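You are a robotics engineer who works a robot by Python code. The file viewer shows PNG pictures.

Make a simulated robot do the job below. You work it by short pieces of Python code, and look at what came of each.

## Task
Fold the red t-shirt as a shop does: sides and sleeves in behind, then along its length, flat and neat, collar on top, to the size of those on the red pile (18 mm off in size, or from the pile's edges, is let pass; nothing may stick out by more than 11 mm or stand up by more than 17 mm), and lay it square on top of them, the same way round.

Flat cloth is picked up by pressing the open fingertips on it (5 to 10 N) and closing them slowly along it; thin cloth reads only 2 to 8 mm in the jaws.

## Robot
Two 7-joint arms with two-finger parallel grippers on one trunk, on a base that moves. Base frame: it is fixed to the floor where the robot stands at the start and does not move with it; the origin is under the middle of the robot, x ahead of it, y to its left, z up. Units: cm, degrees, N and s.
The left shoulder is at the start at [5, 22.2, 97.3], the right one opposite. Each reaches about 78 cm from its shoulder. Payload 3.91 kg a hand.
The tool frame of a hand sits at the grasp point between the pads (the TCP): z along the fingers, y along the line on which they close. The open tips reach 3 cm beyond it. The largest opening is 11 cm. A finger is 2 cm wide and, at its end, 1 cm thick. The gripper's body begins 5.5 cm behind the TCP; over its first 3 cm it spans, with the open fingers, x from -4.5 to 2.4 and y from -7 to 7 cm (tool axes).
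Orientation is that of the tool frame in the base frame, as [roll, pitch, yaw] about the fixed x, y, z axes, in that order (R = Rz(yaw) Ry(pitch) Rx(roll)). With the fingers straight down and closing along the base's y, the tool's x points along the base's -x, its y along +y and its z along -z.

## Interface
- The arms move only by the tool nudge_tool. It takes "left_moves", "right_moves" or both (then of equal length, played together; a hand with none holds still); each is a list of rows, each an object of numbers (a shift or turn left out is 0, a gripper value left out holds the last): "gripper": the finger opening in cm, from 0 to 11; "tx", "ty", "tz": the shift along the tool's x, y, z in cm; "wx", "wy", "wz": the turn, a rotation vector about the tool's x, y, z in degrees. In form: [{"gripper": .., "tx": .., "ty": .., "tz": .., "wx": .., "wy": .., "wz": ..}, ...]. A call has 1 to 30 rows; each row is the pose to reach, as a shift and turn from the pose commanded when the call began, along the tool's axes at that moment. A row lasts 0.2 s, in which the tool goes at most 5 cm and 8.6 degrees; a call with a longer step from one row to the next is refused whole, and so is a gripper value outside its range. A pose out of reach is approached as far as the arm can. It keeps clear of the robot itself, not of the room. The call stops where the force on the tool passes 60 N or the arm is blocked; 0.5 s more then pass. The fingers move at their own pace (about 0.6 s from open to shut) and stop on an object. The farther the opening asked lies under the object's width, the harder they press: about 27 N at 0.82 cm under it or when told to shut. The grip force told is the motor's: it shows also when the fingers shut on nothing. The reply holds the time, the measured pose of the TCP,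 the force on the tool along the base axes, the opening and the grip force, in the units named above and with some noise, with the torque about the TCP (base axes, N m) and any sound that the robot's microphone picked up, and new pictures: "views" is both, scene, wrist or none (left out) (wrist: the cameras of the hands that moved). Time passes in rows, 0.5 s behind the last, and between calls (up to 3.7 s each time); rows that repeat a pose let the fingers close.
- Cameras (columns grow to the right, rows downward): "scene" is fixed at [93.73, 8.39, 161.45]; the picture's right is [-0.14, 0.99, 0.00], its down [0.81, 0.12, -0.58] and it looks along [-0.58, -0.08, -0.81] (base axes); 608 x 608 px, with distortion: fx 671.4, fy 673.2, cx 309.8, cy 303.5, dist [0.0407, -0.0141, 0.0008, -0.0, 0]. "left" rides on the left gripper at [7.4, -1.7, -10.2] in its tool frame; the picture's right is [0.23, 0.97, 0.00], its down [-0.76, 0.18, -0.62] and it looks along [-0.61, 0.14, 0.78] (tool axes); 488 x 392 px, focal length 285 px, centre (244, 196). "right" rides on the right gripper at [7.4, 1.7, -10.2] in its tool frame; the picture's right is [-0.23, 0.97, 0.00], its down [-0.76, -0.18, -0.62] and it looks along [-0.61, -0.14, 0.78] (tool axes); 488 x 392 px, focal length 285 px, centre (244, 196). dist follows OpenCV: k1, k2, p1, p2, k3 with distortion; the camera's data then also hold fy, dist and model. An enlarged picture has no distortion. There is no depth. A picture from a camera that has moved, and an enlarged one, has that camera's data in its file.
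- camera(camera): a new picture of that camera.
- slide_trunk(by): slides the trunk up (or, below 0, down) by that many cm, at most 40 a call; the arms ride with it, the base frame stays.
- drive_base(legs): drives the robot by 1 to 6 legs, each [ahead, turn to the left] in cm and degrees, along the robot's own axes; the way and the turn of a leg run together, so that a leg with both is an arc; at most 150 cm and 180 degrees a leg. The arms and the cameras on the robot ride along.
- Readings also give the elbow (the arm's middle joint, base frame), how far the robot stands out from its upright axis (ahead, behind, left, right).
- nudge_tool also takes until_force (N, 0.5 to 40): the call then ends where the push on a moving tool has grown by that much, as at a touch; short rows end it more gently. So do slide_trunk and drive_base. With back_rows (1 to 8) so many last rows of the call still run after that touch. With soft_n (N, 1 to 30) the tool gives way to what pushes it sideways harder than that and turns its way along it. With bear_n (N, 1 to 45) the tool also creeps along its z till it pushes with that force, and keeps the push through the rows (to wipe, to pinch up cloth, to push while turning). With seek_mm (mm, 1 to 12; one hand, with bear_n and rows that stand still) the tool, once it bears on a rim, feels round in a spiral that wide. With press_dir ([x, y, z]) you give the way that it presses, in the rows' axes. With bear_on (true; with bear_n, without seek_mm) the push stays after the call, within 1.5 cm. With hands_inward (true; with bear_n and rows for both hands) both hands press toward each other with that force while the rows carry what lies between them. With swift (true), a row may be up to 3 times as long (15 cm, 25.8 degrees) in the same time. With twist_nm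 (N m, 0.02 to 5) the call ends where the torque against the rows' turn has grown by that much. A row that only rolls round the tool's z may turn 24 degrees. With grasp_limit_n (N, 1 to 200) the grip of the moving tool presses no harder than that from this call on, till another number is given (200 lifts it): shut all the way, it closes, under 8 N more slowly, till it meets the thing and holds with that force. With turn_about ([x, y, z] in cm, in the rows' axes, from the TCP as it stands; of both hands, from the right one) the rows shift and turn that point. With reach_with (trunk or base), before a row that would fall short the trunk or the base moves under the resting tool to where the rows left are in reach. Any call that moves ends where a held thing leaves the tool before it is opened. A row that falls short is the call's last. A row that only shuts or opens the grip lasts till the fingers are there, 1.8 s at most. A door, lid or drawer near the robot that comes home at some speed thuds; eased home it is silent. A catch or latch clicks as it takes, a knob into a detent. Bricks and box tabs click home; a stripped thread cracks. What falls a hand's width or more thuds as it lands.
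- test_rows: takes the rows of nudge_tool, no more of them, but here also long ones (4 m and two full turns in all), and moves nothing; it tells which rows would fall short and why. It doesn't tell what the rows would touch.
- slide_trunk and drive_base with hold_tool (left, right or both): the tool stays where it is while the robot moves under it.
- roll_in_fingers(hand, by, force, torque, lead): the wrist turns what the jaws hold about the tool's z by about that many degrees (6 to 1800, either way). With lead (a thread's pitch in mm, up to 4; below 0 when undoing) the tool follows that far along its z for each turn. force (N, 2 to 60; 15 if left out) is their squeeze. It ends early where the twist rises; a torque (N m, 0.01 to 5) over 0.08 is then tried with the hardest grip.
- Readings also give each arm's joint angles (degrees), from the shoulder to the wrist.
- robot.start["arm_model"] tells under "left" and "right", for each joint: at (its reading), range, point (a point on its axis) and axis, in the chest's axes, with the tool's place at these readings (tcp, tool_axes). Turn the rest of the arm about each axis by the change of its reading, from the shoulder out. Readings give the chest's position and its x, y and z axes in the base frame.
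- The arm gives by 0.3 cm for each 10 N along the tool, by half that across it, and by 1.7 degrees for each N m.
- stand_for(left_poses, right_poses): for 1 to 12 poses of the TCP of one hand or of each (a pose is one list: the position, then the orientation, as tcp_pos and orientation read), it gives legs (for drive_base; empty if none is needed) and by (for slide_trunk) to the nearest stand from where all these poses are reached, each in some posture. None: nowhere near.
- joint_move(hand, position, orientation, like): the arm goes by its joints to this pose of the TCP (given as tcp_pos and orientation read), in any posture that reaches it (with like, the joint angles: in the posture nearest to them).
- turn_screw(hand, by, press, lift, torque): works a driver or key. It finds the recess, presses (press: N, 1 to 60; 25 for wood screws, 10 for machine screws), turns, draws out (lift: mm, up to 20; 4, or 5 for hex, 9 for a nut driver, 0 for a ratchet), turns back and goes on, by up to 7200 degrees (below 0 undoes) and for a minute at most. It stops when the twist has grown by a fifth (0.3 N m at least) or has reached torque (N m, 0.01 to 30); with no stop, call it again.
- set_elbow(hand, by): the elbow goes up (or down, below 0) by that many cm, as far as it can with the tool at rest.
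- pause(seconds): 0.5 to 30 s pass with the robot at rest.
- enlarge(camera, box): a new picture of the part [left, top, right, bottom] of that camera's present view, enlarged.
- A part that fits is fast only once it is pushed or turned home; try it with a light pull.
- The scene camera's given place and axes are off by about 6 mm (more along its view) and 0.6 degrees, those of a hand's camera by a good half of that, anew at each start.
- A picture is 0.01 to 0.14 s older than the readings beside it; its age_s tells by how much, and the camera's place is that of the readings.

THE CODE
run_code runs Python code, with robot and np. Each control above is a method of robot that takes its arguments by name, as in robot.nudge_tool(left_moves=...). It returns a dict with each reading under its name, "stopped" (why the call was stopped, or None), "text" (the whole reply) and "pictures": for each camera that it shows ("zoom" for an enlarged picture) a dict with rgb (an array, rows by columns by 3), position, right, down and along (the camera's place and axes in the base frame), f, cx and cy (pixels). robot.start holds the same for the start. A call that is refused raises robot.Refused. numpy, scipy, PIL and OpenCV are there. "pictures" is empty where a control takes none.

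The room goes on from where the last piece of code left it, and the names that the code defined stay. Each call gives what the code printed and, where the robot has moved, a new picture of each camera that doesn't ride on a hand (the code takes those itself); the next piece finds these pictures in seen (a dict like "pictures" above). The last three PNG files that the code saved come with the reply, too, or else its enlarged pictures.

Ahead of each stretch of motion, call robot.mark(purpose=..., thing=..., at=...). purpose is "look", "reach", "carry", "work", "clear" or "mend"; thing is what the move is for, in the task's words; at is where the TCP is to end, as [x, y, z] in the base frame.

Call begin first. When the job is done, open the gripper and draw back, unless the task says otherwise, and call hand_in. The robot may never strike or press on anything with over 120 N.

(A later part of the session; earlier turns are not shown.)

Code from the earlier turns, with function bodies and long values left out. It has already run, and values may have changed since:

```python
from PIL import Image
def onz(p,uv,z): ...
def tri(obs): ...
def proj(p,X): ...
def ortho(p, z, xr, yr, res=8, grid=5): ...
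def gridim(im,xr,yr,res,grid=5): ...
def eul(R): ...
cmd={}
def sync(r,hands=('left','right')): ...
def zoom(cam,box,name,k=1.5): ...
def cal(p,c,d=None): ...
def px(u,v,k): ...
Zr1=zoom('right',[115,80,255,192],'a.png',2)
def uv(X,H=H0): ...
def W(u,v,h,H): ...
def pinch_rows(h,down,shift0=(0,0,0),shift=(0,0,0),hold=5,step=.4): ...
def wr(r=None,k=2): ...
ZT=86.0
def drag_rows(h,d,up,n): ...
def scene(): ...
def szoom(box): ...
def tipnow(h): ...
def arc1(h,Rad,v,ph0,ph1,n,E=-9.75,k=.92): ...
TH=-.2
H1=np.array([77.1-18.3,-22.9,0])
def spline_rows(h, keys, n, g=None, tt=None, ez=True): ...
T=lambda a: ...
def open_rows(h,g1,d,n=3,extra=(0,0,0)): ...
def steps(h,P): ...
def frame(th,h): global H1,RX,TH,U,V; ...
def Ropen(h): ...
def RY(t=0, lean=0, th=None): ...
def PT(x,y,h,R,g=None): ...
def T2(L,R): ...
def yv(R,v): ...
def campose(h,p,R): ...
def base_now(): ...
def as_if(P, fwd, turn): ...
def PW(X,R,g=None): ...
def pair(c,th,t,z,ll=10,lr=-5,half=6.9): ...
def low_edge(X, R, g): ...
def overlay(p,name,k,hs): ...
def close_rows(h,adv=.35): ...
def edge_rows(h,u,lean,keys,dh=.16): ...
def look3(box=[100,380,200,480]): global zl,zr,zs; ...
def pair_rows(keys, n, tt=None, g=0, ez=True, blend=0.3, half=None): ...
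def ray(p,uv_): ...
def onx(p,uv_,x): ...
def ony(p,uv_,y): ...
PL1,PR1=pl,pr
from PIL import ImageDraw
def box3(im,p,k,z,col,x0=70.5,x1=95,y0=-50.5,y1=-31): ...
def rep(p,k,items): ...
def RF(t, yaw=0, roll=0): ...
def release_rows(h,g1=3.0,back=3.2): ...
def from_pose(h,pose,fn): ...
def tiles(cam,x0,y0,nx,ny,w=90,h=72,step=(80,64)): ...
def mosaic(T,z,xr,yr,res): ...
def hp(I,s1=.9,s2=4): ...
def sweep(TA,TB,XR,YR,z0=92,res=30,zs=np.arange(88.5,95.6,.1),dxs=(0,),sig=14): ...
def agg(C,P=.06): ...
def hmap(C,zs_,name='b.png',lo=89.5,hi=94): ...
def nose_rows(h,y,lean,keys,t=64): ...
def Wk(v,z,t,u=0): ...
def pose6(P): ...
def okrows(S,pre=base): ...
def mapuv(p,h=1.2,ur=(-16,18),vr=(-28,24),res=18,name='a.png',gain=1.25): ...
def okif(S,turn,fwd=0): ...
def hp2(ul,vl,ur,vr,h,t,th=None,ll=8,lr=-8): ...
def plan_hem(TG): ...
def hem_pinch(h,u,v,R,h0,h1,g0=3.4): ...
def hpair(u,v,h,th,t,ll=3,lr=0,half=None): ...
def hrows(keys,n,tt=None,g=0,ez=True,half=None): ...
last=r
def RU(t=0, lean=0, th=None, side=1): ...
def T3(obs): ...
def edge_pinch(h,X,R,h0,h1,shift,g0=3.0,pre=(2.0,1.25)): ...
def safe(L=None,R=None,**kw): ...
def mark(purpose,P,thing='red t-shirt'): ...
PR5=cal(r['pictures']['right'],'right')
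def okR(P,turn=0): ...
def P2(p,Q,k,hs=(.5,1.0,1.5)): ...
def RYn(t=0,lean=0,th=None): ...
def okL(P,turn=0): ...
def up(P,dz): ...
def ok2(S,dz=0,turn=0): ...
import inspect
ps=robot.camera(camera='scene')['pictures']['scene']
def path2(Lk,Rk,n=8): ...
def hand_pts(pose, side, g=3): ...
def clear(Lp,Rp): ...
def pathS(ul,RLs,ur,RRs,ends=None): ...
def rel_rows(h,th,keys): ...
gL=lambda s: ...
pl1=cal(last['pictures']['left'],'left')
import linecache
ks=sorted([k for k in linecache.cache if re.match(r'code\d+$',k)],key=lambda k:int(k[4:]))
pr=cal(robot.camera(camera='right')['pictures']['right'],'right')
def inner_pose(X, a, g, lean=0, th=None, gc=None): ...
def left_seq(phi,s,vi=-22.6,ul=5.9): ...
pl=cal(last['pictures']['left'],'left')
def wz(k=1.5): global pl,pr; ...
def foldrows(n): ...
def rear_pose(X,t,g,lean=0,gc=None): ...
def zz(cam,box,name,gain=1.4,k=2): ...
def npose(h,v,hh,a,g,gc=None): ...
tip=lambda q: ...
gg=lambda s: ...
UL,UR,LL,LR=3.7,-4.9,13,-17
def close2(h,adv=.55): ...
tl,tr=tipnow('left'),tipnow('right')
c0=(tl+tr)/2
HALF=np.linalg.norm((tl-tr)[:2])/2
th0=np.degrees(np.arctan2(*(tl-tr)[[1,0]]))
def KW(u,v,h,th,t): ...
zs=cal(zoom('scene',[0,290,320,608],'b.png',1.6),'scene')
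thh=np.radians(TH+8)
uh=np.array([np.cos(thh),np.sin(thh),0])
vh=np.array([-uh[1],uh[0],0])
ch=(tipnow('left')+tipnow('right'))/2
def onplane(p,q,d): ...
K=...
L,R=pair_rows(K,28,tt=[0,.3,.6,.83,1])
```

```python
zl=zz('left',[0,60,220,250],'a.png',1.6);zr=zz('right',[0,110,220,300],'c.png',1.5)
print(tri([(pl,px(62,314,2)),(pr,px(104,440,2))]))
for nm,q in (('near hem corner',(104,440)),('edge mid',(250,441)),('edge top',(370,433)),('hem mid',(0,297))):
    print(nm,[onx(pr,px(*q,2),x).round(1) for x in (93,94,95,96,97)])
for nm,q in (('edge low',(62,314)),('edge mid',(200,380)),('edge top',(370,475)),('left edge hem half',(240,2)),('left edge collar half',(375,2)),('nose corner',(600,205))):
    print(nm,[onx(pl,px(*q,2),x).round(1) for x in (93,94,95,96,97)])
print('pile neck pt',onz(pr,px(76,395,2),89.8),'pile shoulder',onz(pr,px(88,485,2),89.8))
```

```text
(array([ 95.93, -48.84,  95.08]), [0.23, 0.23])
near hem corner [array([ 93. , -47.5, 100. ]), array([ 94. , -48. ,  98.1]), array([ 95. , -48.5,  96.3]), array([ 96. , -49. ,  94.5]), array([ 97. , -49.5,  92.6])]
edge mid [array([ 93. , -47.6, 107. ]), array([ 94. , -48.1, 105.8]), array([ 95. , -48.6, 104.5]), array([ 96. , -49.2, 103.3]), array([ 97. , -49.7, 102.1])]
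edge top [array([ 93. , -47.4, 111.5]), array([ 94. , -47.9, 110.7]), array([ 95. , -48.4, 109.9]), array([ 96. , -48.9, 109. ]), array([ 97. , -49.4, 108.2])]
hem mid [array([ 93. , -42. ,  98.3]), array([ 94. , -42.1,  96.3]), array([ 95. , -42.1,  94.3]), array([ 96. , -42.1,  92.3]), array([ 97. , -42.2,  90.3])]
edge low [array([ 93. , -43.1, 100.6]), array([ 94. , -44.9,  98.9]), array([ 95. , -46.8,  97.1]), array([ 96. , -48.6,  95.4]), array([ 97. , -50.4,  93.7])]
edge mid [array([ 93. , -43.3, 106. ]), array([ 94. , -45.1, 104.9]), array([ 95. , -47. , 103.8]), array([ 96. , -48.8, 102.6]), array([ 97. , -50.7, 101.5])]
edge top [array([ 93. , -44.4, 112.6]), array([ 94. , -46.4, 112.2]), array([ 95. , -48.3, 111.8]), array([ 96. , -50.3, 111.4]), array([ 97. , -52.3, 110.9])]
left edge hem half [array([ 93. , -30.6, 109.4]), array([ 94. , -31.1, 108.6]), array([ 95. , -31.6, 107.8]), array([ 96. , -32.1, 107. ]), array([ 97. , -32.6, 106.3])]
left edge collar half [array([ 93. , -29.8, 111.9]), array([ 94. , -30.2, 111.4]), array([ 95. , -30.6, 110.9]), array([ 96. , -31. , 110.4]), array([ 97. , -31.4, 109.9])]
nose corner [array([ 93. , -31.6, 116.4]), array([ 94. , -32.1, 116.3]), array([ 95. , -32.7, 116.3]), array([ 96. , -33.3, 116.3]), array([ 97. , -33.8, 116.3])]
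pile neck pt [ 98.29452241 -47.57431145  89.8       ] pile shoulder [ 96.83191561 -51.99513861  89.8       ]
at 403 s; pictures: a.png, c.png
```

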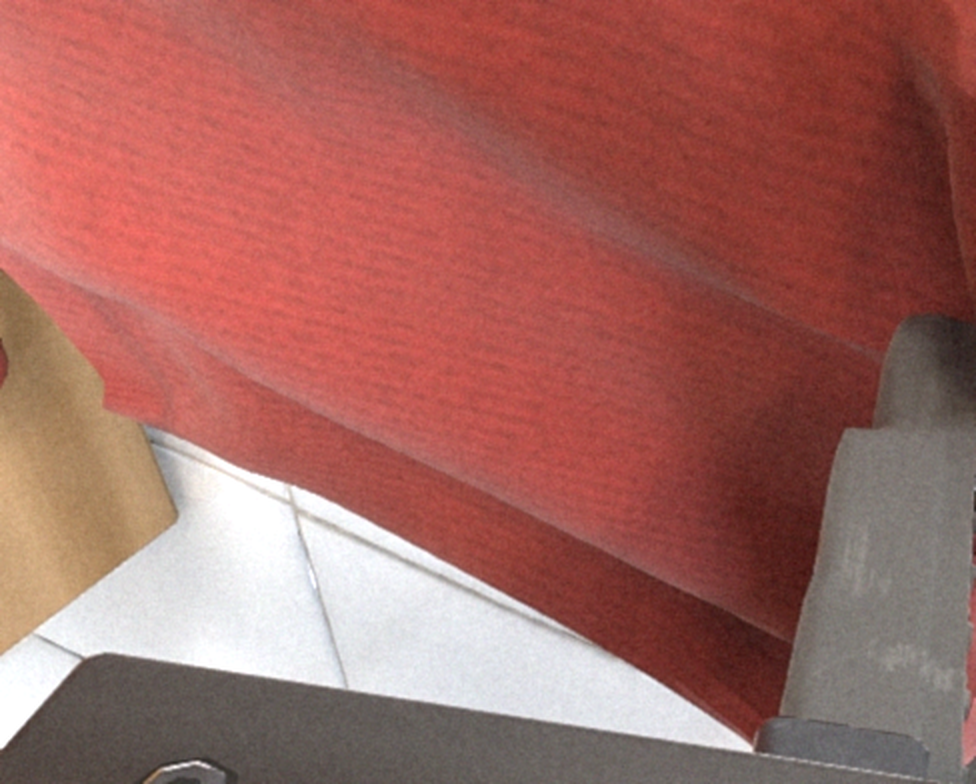

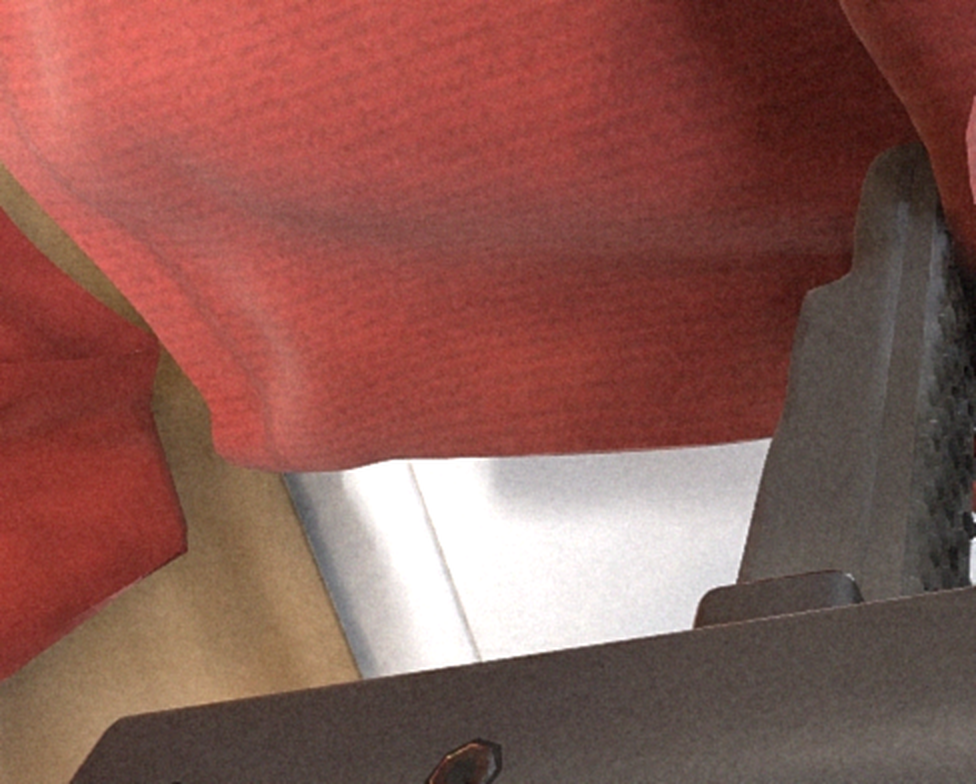

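```python
print(pr['position'],pr['along'],pr['f'],pr['cx'],pr['cy'],pr.get('fy'),pr.get('dist'))
print('neck',[onz(pr,px(76,395,2),z).round(1) for z in (88,90,92,94,96)])
print('shoulder',[onz(pr,px(88,485,2),z).round(1) for z in (88,90,92,94,96)])
print('table corner',onz(pl,px(87,372,2),ZT).round(1),'edge',onz(pr,px(140,450,2),ZT).round(1),onz(pr,px(173,545,2),ZT).round(1),onz(pl,px(70,318,2),ZT).round(1),onz(pl,px(0,432,2),ZT).round(1))
for nm,X in (('neckR',(95,-46.3,89.5)),('shoulderR',(92.5,-50.5,89.5))): print(nm,proj(pr,np.array(X))[0]*2,proj(pl,np.array(X))[0]*2)
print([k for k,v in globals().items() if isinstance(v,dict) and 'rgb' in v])
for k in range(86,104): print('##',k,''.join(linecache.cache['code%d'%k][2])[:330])
```

```text
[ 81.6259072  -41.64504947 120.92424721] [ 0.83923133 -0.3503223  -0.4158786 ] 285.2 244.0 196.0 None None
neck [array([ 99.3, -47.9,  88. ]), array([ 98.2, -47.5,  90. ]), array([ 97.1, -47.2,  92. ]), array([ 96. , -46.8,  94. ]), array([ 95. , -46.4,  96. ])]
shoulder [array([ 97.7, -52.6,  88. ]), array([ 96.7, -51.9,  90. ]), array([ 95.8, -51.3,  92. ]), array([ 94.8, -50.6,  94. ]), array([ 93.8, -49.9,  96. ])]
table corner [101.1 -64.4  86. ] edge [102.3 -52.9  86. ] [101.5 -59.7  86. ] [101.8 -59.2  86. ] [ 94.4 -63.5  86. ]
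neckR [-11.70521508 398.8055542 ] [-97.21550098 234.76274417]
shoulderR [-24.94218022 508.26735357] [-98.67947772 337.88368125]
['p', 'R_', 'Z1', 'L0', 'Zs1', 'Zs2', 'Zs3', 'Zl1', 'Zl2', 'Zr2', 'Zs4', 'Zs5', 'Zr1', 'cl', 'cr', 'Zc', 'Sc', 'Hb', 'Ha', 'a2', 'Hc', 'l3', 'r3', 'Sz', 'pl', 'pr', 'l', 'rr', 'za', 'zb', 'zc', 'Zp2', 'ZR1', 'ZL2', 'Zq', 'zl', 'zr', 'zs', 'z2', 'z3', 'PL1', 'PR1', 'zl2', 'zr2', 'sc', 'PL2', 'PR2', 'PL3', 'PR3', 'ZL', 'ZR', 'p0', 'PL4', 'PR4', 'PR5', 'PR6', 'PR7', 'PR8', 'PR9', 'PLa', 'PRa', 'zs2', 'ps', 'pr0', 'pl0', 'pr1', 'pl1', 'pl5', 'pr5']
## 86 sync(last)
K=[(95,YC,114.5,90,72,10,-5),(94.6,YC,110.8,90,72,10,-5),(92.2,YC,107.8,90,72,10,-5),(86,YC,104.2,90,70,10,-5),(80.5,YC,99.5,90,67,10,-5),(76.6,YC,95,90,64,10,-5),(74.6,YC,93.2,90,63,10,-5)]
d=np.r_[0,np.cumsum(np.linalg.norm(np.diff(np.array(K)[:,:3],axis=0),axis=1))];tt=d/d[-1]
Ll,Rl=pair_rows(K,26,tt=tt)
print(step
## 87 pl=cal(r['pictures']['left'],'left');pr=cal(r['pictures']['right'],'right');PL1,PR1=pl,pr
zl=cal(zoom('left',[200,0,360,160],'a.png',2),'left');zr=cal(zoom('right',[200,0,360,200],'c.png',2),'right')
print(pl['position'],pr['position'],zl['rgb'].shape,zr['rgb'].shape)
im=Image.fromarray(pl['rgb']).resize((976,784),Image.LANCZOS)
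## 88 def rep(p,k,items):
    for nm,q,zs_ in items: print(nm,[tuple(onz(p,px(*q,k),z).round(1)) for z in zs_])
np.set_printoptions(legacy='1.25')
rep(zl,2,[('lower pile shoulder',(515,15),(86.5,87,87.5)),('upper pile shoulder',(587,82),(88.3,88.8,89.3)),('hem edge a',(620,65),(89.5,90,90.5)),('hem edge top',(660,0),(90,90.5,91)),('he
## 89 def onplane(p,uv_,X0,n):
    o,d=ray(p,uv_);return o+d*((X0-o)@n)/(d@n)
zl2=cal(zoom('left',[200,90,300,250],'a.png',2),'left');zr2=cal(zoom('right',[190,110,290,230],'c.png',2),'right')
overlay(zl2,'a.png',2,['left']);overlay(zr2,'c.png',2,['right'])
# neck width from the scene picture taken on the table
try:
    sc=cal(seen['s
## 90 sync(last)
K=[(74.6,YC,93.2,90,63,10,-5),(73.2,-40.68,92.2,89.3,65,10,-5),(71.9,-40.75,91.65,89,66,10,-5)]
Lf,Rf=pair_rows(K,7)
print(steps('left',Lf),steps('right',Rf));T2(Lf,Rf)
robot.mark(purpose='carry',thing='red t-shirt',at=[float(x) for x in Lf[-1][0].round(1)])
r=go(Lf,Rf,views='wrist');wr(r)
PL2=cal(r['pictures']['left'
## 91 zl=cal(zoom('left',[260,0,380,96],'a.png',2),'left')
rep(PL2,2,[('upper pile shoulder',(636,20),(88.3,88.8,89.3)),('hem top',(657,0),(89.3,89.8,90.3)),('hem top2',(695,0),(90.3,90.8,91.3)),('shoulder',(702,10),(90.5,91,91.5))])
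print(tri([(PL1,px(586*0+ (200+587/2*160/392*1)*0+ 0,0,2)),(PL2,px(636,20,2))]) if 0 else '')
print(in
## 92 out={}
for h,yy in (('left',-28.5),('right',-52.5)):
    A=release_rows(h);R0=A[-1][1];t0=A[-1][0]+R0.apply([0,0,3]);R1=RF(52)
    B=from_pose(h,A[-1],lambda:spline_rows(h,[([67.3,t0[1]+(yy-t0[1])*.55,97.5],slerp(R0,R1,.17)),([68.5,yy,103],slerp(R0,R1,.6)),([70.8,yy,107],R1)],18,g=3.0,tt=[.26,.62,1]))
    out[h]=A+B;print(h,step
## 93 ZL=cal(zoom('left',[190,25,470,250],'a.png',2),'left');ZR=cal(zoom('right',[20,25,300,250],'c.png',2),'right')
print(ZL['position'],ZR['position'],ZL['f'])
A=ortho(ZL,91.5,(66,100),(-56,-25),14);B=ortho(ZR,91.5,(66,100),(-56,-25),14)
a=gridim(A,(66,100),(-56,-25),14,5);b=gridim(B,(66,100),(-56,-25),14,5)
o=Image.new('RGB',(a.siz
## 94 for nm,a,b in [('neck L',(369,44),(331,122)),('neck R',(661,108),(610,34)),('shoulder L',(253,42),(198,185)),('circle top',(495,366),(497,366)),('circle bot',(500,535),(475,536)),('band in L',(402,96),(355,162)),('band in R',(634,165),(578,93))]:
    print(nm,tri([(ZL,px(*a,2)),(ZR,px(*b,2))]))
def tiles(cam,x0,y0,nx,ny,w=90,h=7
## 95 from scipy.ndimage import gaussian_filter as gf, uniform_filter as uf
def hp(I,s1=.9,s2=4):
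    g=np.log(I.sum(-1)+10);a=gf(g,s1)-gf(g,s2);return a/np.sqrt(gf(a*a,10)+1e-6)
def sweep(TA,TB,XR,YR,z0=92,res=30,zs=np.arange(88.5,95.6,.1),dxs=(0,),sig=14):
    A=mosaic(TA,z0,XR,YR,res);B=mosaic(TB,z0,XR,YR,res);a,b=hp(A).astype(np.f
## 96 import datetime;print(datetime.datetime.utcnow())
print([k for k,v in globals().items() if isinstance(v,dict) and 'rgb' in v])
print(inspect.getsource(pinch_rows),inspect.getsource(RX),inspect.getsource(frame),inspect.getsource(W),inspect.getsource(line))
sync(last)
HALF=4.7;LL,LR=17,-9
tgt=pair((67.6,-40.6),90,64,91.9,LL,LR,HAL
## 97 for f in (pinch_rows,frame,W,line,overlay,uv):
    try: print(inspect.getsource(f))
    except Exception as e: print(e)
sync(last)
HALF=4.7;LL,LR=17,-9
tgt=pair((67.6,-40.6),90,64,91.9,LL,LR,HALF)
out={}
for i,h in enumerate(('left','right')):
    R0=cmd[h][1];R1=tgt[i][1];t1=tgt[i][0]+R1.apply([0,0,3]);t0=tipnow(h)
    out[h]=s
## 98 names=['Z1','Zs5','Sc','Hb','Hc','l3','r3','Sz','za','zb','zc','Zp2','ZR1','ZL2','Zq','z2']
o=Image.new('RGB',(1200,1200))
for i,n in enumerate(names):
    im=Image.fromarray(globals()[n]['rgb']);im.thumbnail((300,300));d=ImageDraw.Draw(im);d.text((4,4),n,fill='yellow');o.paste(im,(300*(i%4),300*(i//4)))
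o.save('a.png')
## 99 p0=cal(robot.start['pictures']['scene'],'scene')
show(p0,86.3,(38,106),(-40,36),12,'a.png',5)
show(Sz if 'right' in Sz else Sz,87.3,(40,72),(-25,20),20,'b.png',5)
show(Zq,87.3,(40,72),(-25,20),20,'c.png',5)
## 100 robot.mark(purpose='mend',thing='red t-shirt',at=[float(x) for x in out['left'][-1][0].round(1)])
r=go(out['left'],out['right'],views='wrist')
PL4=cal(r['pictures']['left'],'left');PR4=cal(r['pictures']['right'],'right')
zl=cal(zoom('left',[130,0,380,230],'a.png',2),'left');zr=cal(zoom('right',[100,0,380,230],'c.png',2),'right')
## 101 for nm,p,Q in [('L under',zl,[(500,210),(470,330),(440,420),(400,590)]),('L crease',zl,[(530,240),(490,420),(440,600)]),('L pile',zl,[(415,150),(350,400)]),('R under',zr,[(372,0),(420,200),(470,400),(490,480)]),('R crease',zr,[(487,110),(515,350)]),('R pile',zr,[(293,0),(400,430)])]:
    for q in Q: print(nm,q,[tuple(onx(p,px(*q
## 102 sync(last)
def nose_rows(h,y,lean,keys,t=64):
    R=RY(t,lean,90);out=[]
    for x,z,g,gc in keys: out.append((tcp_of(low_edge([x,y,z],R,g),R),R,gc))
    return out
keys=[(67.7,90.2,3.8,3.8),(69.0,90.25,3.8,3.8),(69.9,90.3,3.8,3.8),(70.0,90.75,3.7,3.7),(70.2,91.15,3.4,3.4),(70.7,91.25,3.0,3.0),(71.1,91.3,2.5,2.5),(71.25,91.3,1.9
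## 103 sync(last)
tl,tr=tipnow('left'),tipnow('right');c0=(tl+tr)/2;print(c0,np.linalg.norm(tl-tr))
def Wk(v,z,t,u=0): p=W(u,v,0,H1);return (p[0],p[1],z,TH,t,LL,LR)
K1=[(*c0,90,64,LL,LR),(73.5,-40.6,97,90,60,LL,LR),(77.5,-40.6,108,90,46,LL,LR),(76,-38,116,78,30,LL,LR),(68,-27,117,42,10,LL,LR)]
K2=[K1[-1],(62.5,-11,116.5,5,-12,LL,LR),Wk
at 403 s; pictures: none, as the robot has not moved
```

```python
names=['pr','pl','PL1','PR1','PL2','PL3','PR3','Zp2','ZR1','ZL2','Hb','Hc','Ha','l3','r3','Zc','cl','cr','a2','Zr1','PR5','PR6','PR7','PR8']
ims=[]
for n_ in names:
    p=globals()[n_];A=ortho(p,89.0,(64,104),(-58,-24),7)
    red=((A[...,0]>1.9*A[...,1])&(A[...,0]>50)).mean()
    print(n_,np.round(p['position'],1),round(red,2))
    if red>.03:
        im=gridim(A,(64,104),(-58,-24),7,5);ImageDraw.Draw(im).text((100,14),n_,fill='white');ims.append(im)
w,h_=ims[0].size;o=Image.new('RGB',(w*5,h_*((len(ims)+4)//5)))
for i,im in enumerate(ims): o.paste(im,(w*(i%5),h_*(i//5)))
o.save('a.png')
```

```text
pr [ 81.6 -41.6 120.9] 0.07
pl [ 83.7 -26.2 116.5] 0.03
PL1 [ 63.5 -23.7  97.1] 0.18
PR1 [ 63.2 -40.9 101.3] 0.1
PL2 [ 60.7 -23.8  95.1] 0.2
PL3 [ 65.  -26.9 121.2] 0.31
PR3 [ 65.1 -54.6 121.1] 0.33
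Zp2 [ 55.7 -12.8  96.9] 0.07
ZR1 [ 33.8 -22.3 127.9] 0.27
ZL2 [ 33.6  10.5 128.1] 0.03
Hb [ 93.7   8.4 161.4] 0.0
Hc [ 93.7   8.4 161.4] 0.0
Ha [ 93.7   8.4 161.4] 0.0
l3 [ 35.   24.4 101.4] 0.0
r3 [ 45.8 -11.2 100.6] 0.0
Zc [ 93.7   8.4 161.4] 0.0
cl [ 33.7  10.2 128.2] 0.03
cr [ 33.9 -22.4 128.2] 0.27
a2 [ 93.9   8.6 183.3] 0.0
Zr1 [ 34.  -22.5 128.1] 0.27
PR5 [ 59.8 -23.1 124.7] 0.07
PR6 [ 66.7   0.3 104.8] 0.0
PR7 [ 73.8  -6.4 101.7] 0.0
PR8 [ 59.3 -27.7 119.8] 0.07
at 403 s; pictures: a.png
```

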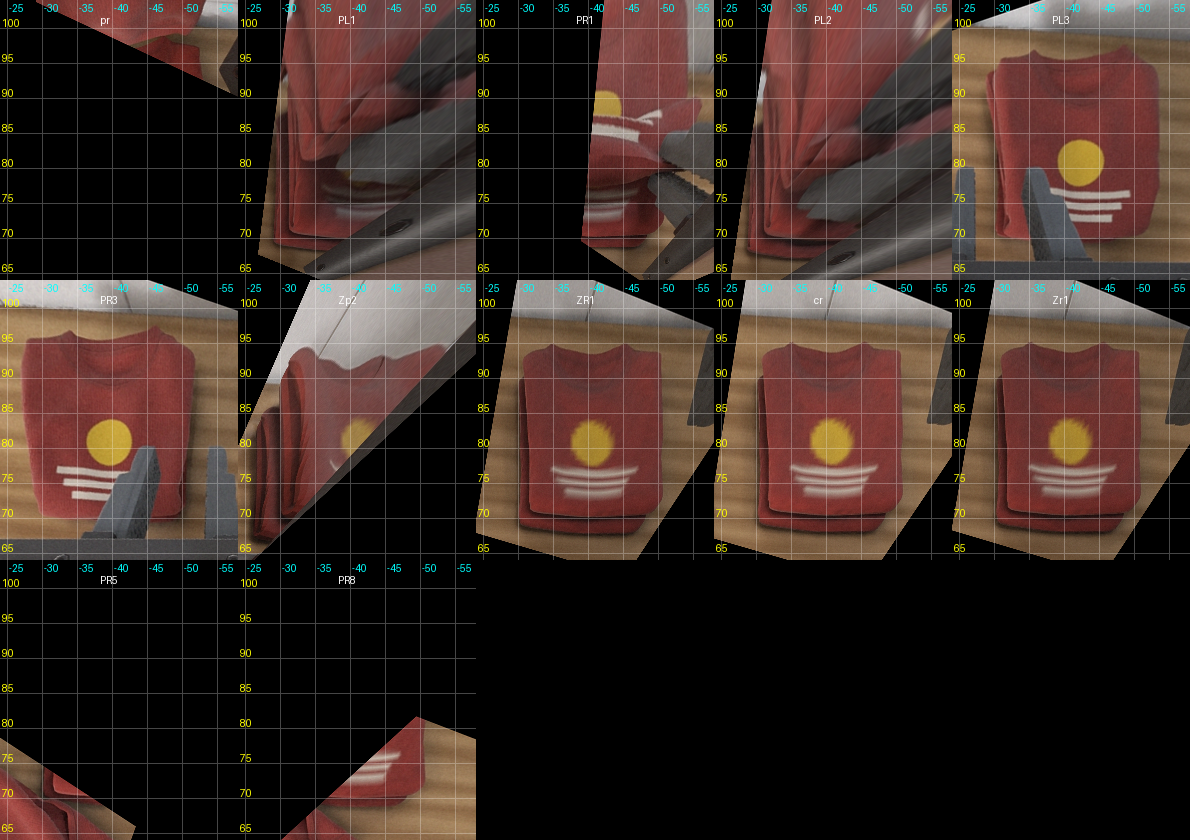

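```python
zl=zz('left',[0,110,80,190],'a.png',1.6,1.5)
for z in (87,89,91,93):
    for nm,q in (('neck',(76,395)),('shoulder',(88,485))):
        X=onz(pr,px(*q,2),z);print(nm,X.round(1),'in left',(proj(pl,X)[0]*2).round(0))
ims=[]
for n_,z in (('pl1',89),('Zr1',89),('pr',89)):
    A=ortho(globals()[n_],z,(64,104),(-58,-24),14);im=gridim(np.clip(A*1.4,0,255).astype(np.uint8),(64,104),(-58,-24),14,5);ims.append(im)
w,h_=ims[0].size;o=Image.new('RGB',(w*3,h_))
for i,im in enumerate(ims): o.paste(im,(w*i,0))
o.save('b.png')
Image.fromarray(np.clip(Zr1['rgb']*1.4,0,255).astype(np.uint8)).resize((Zr1['rgb'].shape[1]*2,Zr1['rgb'].shape[0]*2),Image.LANCZOS).save('c.png')
```

```text
neck [ 99.8 -48.1  87. ] in left [-24. 196.]
shoulder [ 98.2 -52.9  87. ] in left [ -8. 285.]
neck [ 98.7 -47.7  89. ] in left [-13. 215.]
shoulder [ 97.2 -52.3  89. ] in left [  1. 300.]
neck [ 97.7 -47.3  91. ] in left [ -1. 236.]
shoulder [ 96.2 -51.6  91. ] in left [ 12. 318.]
neck [ 96.6 -47.   93. ] in left [ 12. 259.]
shoulder [ 95.3 -50.9  93. ] in left [ 24. 337.]
at 403 s; pictures: a.png, b.png, c.png
```

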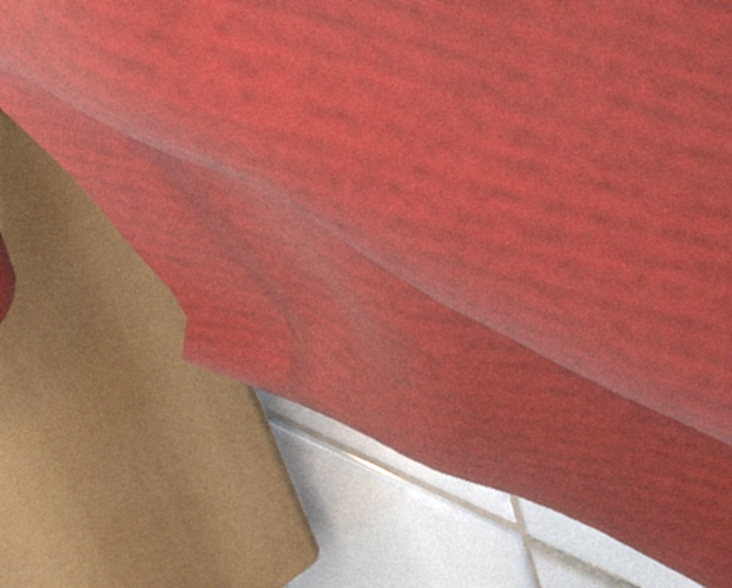

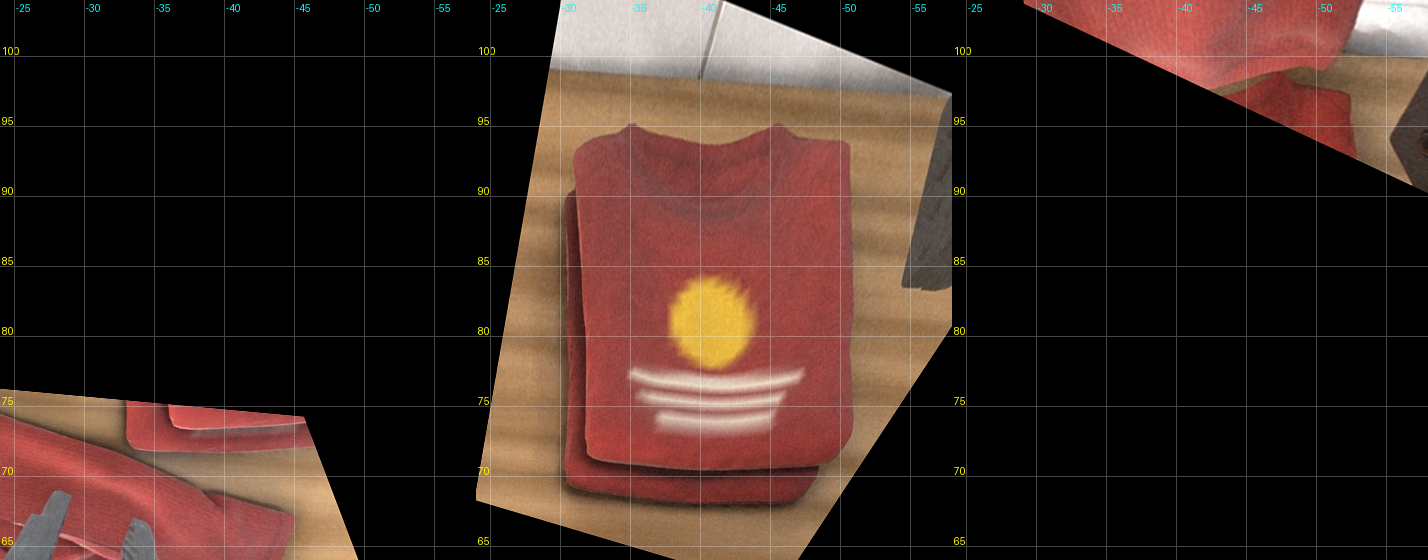

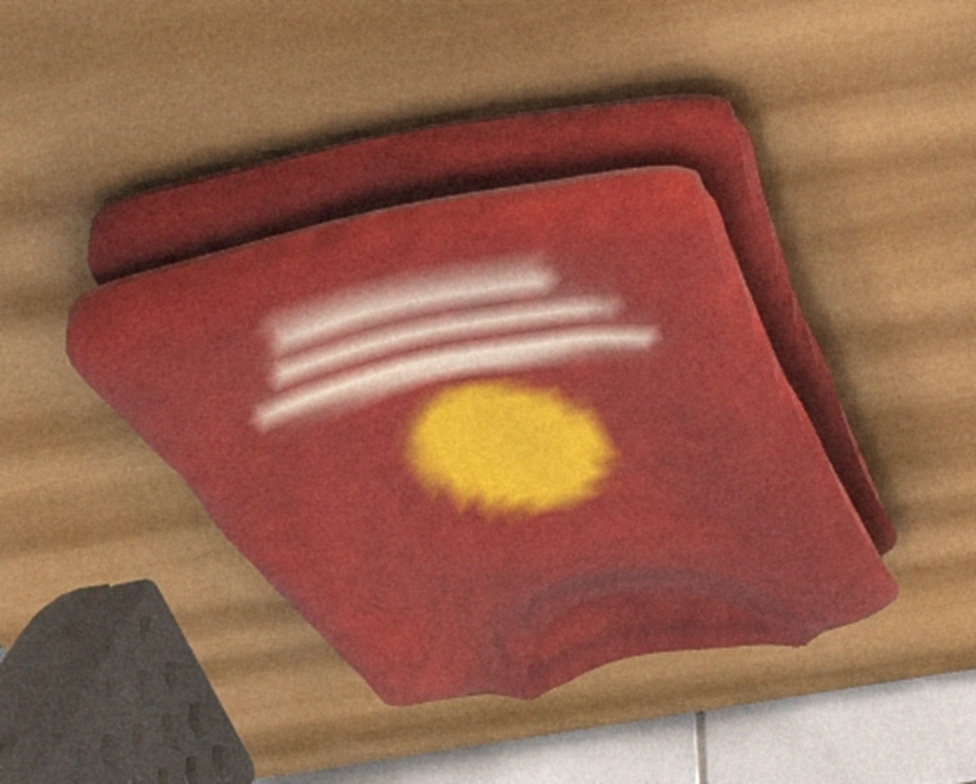

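```python
ims=[]
for n_,z in (('pl1',87),('pl1',89),('pr0',87),('pr0',89),('PR8',87),('PR8',89),('PR5',87),('PR5',89)):
    A=ortho(globals()[n_],z,(64,84),(-58,-24),11);im=gridim(np.clip(A*1.4,0,255).astype(np.uint8),(64,84),(-58,-24),11,5);ImageDraw.Draw(im).text((150,14),'%s %s'%(n_,z),fill='white');ims.append(im)
    print(n_,np.round(globals()[n_]['position'],1))
w,h_=ims[0].size;o=Image.new('RGB',(w*4,h_*2))
for i,im in enumerate(ims): o.paste(im,(w*(i//2),h_*(i%2)))
o.save('b.png')
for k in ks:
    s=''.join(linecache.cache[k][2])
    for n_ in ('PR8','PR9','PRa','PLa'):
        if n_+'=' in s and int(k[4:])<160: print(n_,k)
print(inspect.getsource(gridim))
```

```text
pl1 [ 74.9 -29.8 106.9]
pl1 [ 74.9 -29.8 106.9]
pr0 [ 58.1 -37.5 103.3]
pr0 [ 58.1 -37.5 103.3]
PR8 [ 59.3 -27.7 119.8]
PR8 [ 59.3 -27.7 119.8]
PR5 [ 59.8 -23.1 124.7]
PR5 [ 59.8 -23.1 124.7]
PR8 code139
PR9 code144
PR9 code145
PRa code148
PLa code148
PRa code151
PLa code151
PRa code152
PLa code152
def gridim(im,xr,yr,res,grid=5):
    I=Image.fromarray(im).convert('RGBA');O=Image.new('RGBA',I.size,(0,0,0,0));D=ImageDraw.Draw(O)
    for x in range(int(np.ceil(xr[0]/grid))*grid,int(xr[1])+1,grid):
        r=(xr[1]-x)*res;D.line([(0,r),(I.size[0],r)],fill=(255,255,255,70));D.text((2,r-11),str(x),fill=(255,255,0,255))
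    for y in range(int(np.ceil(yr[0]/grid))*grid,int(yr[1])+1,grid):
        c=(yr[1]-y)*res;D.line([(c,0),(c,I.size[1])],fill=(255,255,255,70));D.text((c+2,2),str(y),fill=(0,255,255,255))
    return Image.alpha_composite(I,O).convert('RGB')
at 403 s; pictures: b.png
```

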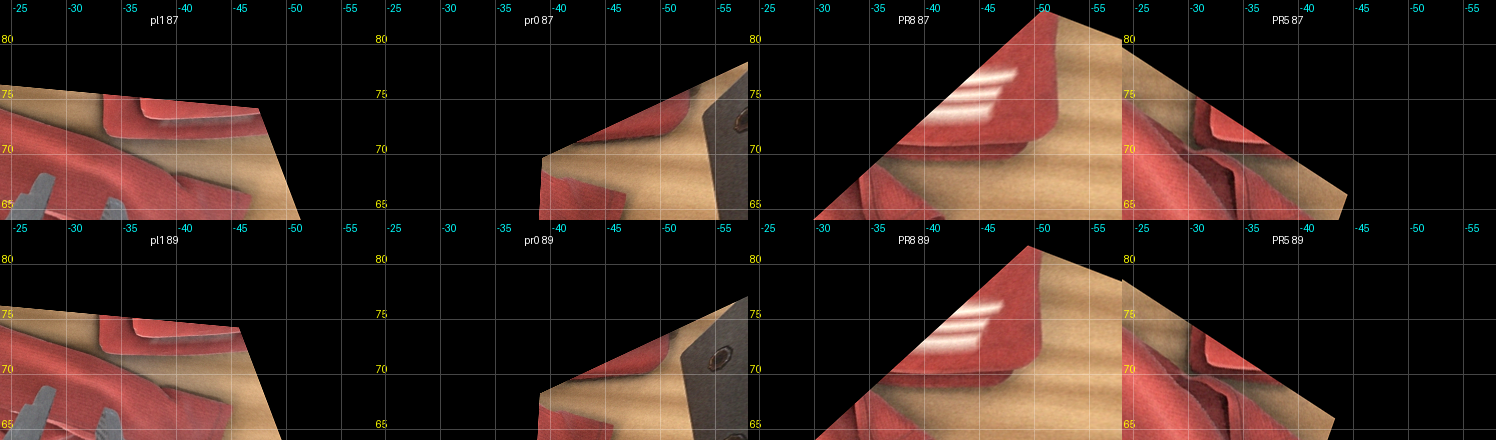

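```python
zr=zz('right',[0,140,110,290],'c.png',2.0,2)
ims=[]
for p,z,xr,yr in ((Zr1,89.4,(88,102),(-56,-40)),(zr,89.4,(88,102),(-56,-40)),(Zr1,89.4,(66,80),(-46,-30)),(pl1,89.4,(66,80),(-46,-30)),(PR5,89.4,(66,80),(-46,-30)),(PL1,89.4,(66,80),(-46,-30))):
    A=ortho(p,z,xr,yr,28);ims.append(gridim(np.clip(A*1.6,0,255).astype(np.uint8),xr,yr,28,2))
w,h_=ims[0].size;o=Image.new('RGB',(w*3,h_*2))
for i,im in enumerate(ims): o.paste(im,(w*(i//2),h_*(i%2)))
o.save('b.png')
ims=[]
for n_ in ('PR9','PRa','PLa'):
    im=Image.fromarray(globals()[n_]['rgb']).resize((488,392));ims.append(im);print(n_,np.round(globals()[n_]['position'],1))
o=Image.new('RGB',(488*3,392))
for i,im in enumerate(ims): o.paste(im,(488*i,0))
o.save('a.png')
```

```text
PR9 [ 63.5 -27.2 110.2]
PRa [ 56.5 -37.8 100.5]
PLa [ 58.   -2.4 100.7]
at 403 s; pictures: c.png, b.png, a.png
```

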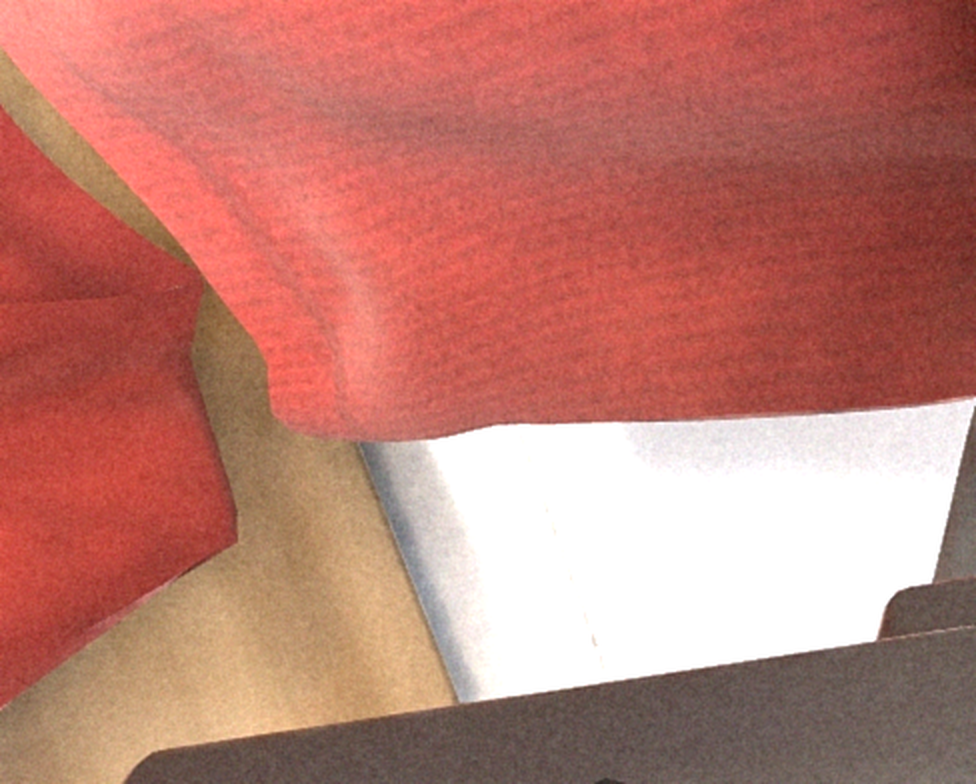

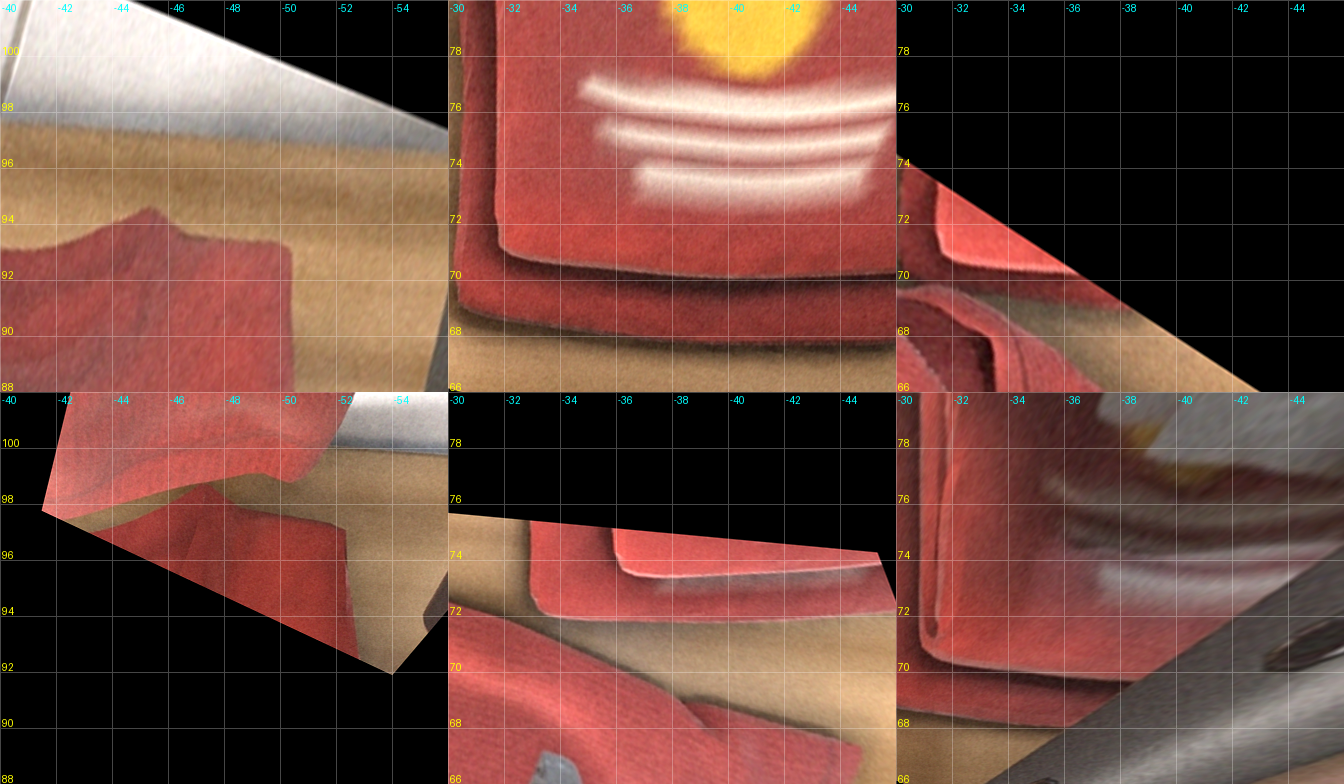

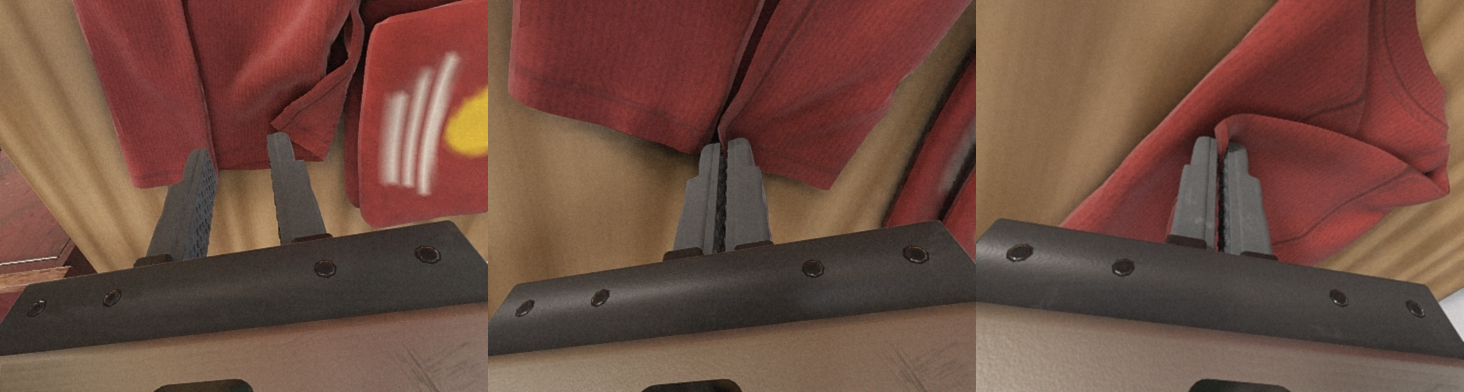

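```python
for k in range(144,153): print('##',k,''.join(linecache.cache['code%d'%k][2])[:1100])
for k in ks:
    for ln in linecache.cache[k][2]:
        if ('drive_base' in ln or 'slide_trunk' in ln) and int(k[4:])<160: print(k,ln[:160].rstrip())
sc_=cal(ps,'scene');print('table near edge',[onz(sc_,q,ZT).round(1) for q in ((5,246),(300,296),(547,338))])
```

```text
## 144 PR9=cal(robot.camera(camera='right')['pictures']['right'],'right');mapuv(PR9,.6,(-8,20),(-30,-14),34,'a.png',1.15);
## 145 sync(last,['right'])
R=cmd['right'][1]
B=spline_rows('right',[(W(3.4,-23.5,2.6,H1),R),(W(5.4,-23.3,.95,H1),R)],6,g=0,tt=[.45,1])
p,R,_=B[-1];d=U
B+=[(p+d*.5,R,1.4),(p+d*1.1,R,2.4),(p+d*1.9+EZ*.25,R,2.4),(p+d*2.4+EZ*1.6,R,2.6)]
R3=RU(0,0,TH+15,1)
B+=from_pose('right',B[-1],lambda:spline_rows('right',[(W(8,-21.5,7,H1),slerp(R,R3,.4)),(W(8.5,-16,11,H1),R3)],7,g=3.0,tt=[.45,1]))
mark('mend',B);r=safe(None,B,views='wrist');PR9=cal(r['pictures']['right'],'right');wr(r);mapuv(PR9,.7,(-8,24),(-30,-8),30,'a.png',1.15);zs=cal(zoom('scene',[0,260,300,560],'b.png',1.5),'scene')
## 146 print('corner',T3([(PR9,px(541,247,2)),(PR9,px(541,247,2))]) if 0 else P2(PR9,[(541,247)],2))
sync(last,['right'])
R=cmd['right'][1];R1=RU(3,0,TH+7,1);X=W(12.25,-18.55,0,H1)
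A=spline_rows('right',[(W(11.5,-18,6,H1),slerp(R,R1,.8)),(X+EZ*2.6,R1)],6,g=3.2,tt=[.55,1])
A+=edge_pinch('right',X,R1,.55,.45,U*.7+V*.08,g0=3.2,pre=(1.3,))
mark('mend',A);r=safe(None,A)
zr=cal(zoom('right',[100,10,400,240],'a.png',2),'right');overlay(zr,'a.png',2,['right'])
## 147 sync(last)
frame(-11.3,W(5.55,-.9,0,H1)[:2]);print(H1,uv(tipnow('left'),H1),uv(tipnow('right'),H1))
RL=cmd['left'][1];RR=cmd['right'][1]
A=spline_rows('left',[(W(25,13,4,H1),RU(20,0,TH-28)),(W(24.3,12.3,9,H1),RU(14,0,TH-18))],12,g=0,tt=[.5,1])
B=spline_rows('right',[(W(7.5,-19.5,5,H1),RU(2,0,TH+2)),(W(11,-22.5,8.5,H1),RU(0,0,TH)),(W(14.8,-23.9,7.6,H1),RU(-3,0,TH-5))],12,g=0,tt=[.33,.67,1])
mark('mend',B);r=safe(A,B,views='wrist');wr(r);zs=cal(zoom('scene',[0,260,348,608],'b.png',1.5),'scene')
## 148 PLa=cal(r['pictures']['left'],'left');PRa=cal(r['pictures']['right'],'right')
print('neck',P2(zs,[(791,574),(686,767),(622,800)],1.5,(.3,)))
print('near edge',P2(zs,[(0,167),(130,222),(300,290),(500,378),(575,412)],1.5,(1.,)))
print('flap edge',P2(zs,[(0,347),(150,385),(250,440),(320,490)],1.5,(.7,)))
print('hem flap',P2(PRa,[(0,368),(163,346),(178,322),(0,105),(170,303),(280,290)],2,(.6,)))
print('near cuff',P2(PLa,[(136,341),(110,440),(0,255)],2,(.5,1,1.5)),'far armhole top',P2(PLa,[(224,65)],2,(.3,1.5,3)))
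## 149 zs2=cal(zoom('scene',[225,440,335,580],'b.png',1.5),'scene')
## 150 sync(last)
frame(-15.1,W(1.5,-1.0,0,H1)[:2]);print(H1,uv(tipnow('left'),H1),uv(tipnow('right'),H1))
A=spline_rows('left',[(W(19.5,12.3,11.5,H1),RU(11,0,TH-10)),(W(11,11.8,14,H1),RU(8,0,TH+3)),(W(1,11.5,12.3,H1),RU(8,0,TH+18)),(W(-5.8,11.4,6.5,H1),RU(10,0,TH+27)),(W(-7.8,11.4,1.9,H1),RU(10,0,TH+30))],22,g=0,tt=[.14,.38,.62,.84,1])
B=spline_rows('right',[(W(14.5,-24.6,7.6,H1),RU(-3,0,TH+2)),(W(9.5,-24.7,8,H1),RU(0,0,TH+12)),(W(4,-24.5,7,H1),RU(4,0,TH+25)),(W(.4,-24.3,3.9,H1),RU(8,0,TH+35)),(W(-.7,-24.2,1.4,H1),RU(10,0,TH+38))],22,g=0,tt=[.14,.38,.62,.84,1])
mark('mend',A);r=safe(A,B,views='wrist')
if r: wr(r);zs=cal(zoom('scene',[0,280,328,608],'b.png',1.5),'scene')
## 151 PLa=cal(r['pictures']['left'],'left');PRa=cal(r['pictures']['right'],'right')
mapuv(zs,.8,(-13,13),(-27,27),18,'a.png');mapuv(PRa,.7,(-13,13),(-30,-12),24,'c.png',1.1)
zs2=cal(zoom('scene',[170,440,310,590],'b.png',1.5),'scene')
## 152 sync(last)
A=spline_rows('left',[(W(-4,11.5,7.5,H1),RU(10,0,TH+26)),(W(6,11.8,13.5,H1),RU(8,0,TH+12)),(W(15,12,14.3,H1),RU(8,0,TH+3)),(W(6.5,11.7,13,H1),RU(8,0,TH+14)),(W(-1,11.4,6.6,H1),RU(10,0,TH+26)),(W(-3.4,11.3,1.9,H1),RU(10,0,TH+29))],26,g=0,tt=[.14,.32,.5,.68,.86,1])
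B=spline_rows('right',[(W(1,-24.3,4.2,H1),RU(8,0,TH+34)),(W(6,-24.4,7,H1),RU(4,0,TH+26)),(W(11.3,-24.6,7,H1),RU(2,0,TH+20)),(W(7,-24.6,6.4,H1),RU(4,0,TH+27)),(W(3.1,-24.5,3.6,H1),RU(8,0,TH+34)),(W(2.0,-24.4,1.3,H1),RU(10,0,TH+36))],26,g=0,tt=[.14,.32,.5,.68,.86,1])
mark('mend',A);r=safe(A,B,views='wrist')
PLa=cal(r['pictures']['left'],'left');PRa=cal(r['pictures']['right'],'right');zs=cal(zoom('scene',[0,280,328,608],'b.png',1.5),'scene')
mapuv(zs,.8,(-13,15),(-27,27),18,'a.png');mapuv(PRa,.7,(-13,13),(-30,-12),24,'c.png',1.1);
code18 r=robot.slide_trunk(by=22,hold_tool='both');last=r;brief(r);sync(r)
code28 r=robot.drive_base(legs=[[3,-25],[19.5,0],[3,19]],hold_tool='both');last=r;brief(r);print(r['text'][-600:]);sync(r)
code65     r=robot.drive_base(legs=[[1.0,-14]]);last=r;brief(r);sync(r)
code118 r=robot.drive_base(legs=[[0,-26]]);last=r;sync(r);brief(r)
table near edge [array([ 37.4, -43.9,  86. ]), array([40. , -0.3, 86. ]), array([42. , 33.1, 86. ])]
at 403 s; pictures: none, as the robot has not moved
```

```python
sync(last)
for th in (90,85,80):
  for t in (72,84):
    for ll,lr in ((13,-17),(19,-10),(24,-5)):
        best=None
        for x in np.arange(95,102.1,.5):
            S=[pair((x,-42.7),th,t,113.5,ll,lr,HALF)]
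            if ok2(S)!='ok': break
            best=x
        print(th,t,ll,lr,'max x',best,'right tip x',None if best is None else round(best-HALF*np.cos(np.radians(th)),1),'clear',clear(*S[0]))
```

```text
90 72 13 -17 max x 95.0 right tip x 95.0 clear 1.2
90 72 19 -10 max x 96.5 right tip x 96.5 clear 0.7
90 72 24 -5 max x 97.0 right tip x 97.0 clear 0.6
90 84 13 -17 max x 95.5 right tip x 95.5 clear 1.2
90 84 19 -10 max x 97.0 right tip x 97.0 clear 0.7
90 84 24 -5 max x 98.0 right tip x 98.0 clear 0.6
85 72 13 -17 max x 96.5 right tip x 96.1 clear 1.2
85 72 19 -10 max x 97.5 right tip x 97.1 clear 0.7
85 72 24 -5 max x 98.0 right tip x 97.6 clear 0.6
85 84 13 -17 max x 97.0 right tip x 96.6 clear 1.2
85 84 19 -10 max x 98.5 right tip x 98.1 clear 0.7
85 84 24 -5 max x 99.0 right tip x 98.6 clear 0.6
80 72 13 -17 max x 97.5 right tip x 96.8 clear 1.2
80 72 19 -10 max x 98.5 right tip x 97.8 clear 0.7
80 72 24 -5 max x 99.0 right tip x 98.3 clear 0.6
80 84 13 -17 max x 98.5 right tip x 97.8 clear 1.2
80 84 19 -10 max x 99.5 right tip x 98.8 clear 0.7
80 84 24 -5 max x 99.5 right tip x 98.8 clear 0.6
at 403 s; pictures: scene
```

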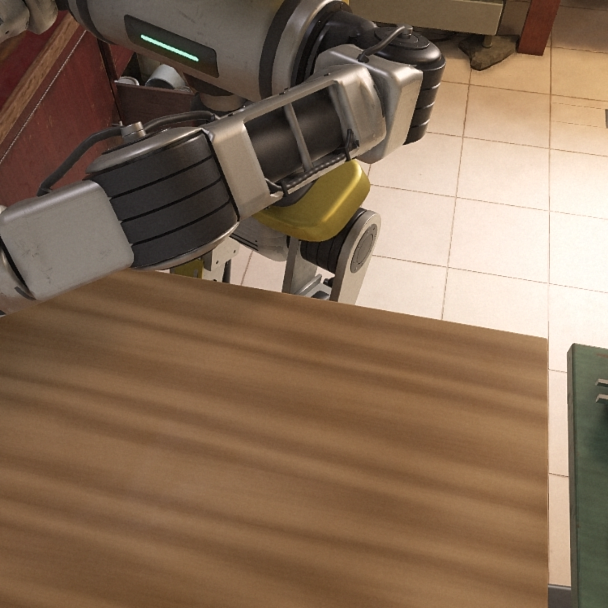

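```python
sync(last)
yax=lambda x:-42.8+(x-98.1)*np.tan(np.radians(6.3))
K=[(95,-40.9,114.5,90,72,13,-17),(97.0,-42.2,114.3,86,80,17,-13),(97.9,yax(97.9),113.0,85,84,18,-12),(97.8,yax(97.8),110.6,85.5,84,18,-12),(95.7,yax(95.7),107.8,89.5,79,17,-13),(89.5,yax(89.5),104.2,95,71,15,-16),(84,yax(84),99.5,96.3,67,14,-17),(80.1,yax(80.1),95,96.3,64,14,-17),(78.3,yax(78.3),93.3,96.3,63,14,-17)]
d=np.r_[0,np.cumsum(np.linalg.norm(np.diff(np.array(K)[:,:3],axis=0),axis=1)+np.array([1.5,1,1,1,0,0,0,0]))];tt=d/d[-1]
L,R=pair_rows(K,30,tt=tt)
print(min(clear(a,b) for a,b in zip(L,R)),steps('left',L),steps('right',R));T2(L,R)
e=pair((75.4,yax(75.4)),96.3,66,91.65,14,-17,HALF)
print(ok2(list(zip(L[::3],R[::3]))+[e]))
```

```text
1.0 (1.75, 3.05) (1.56, 3.05)
    every row is in reach
ok
at 403 s; pictures: scene
```

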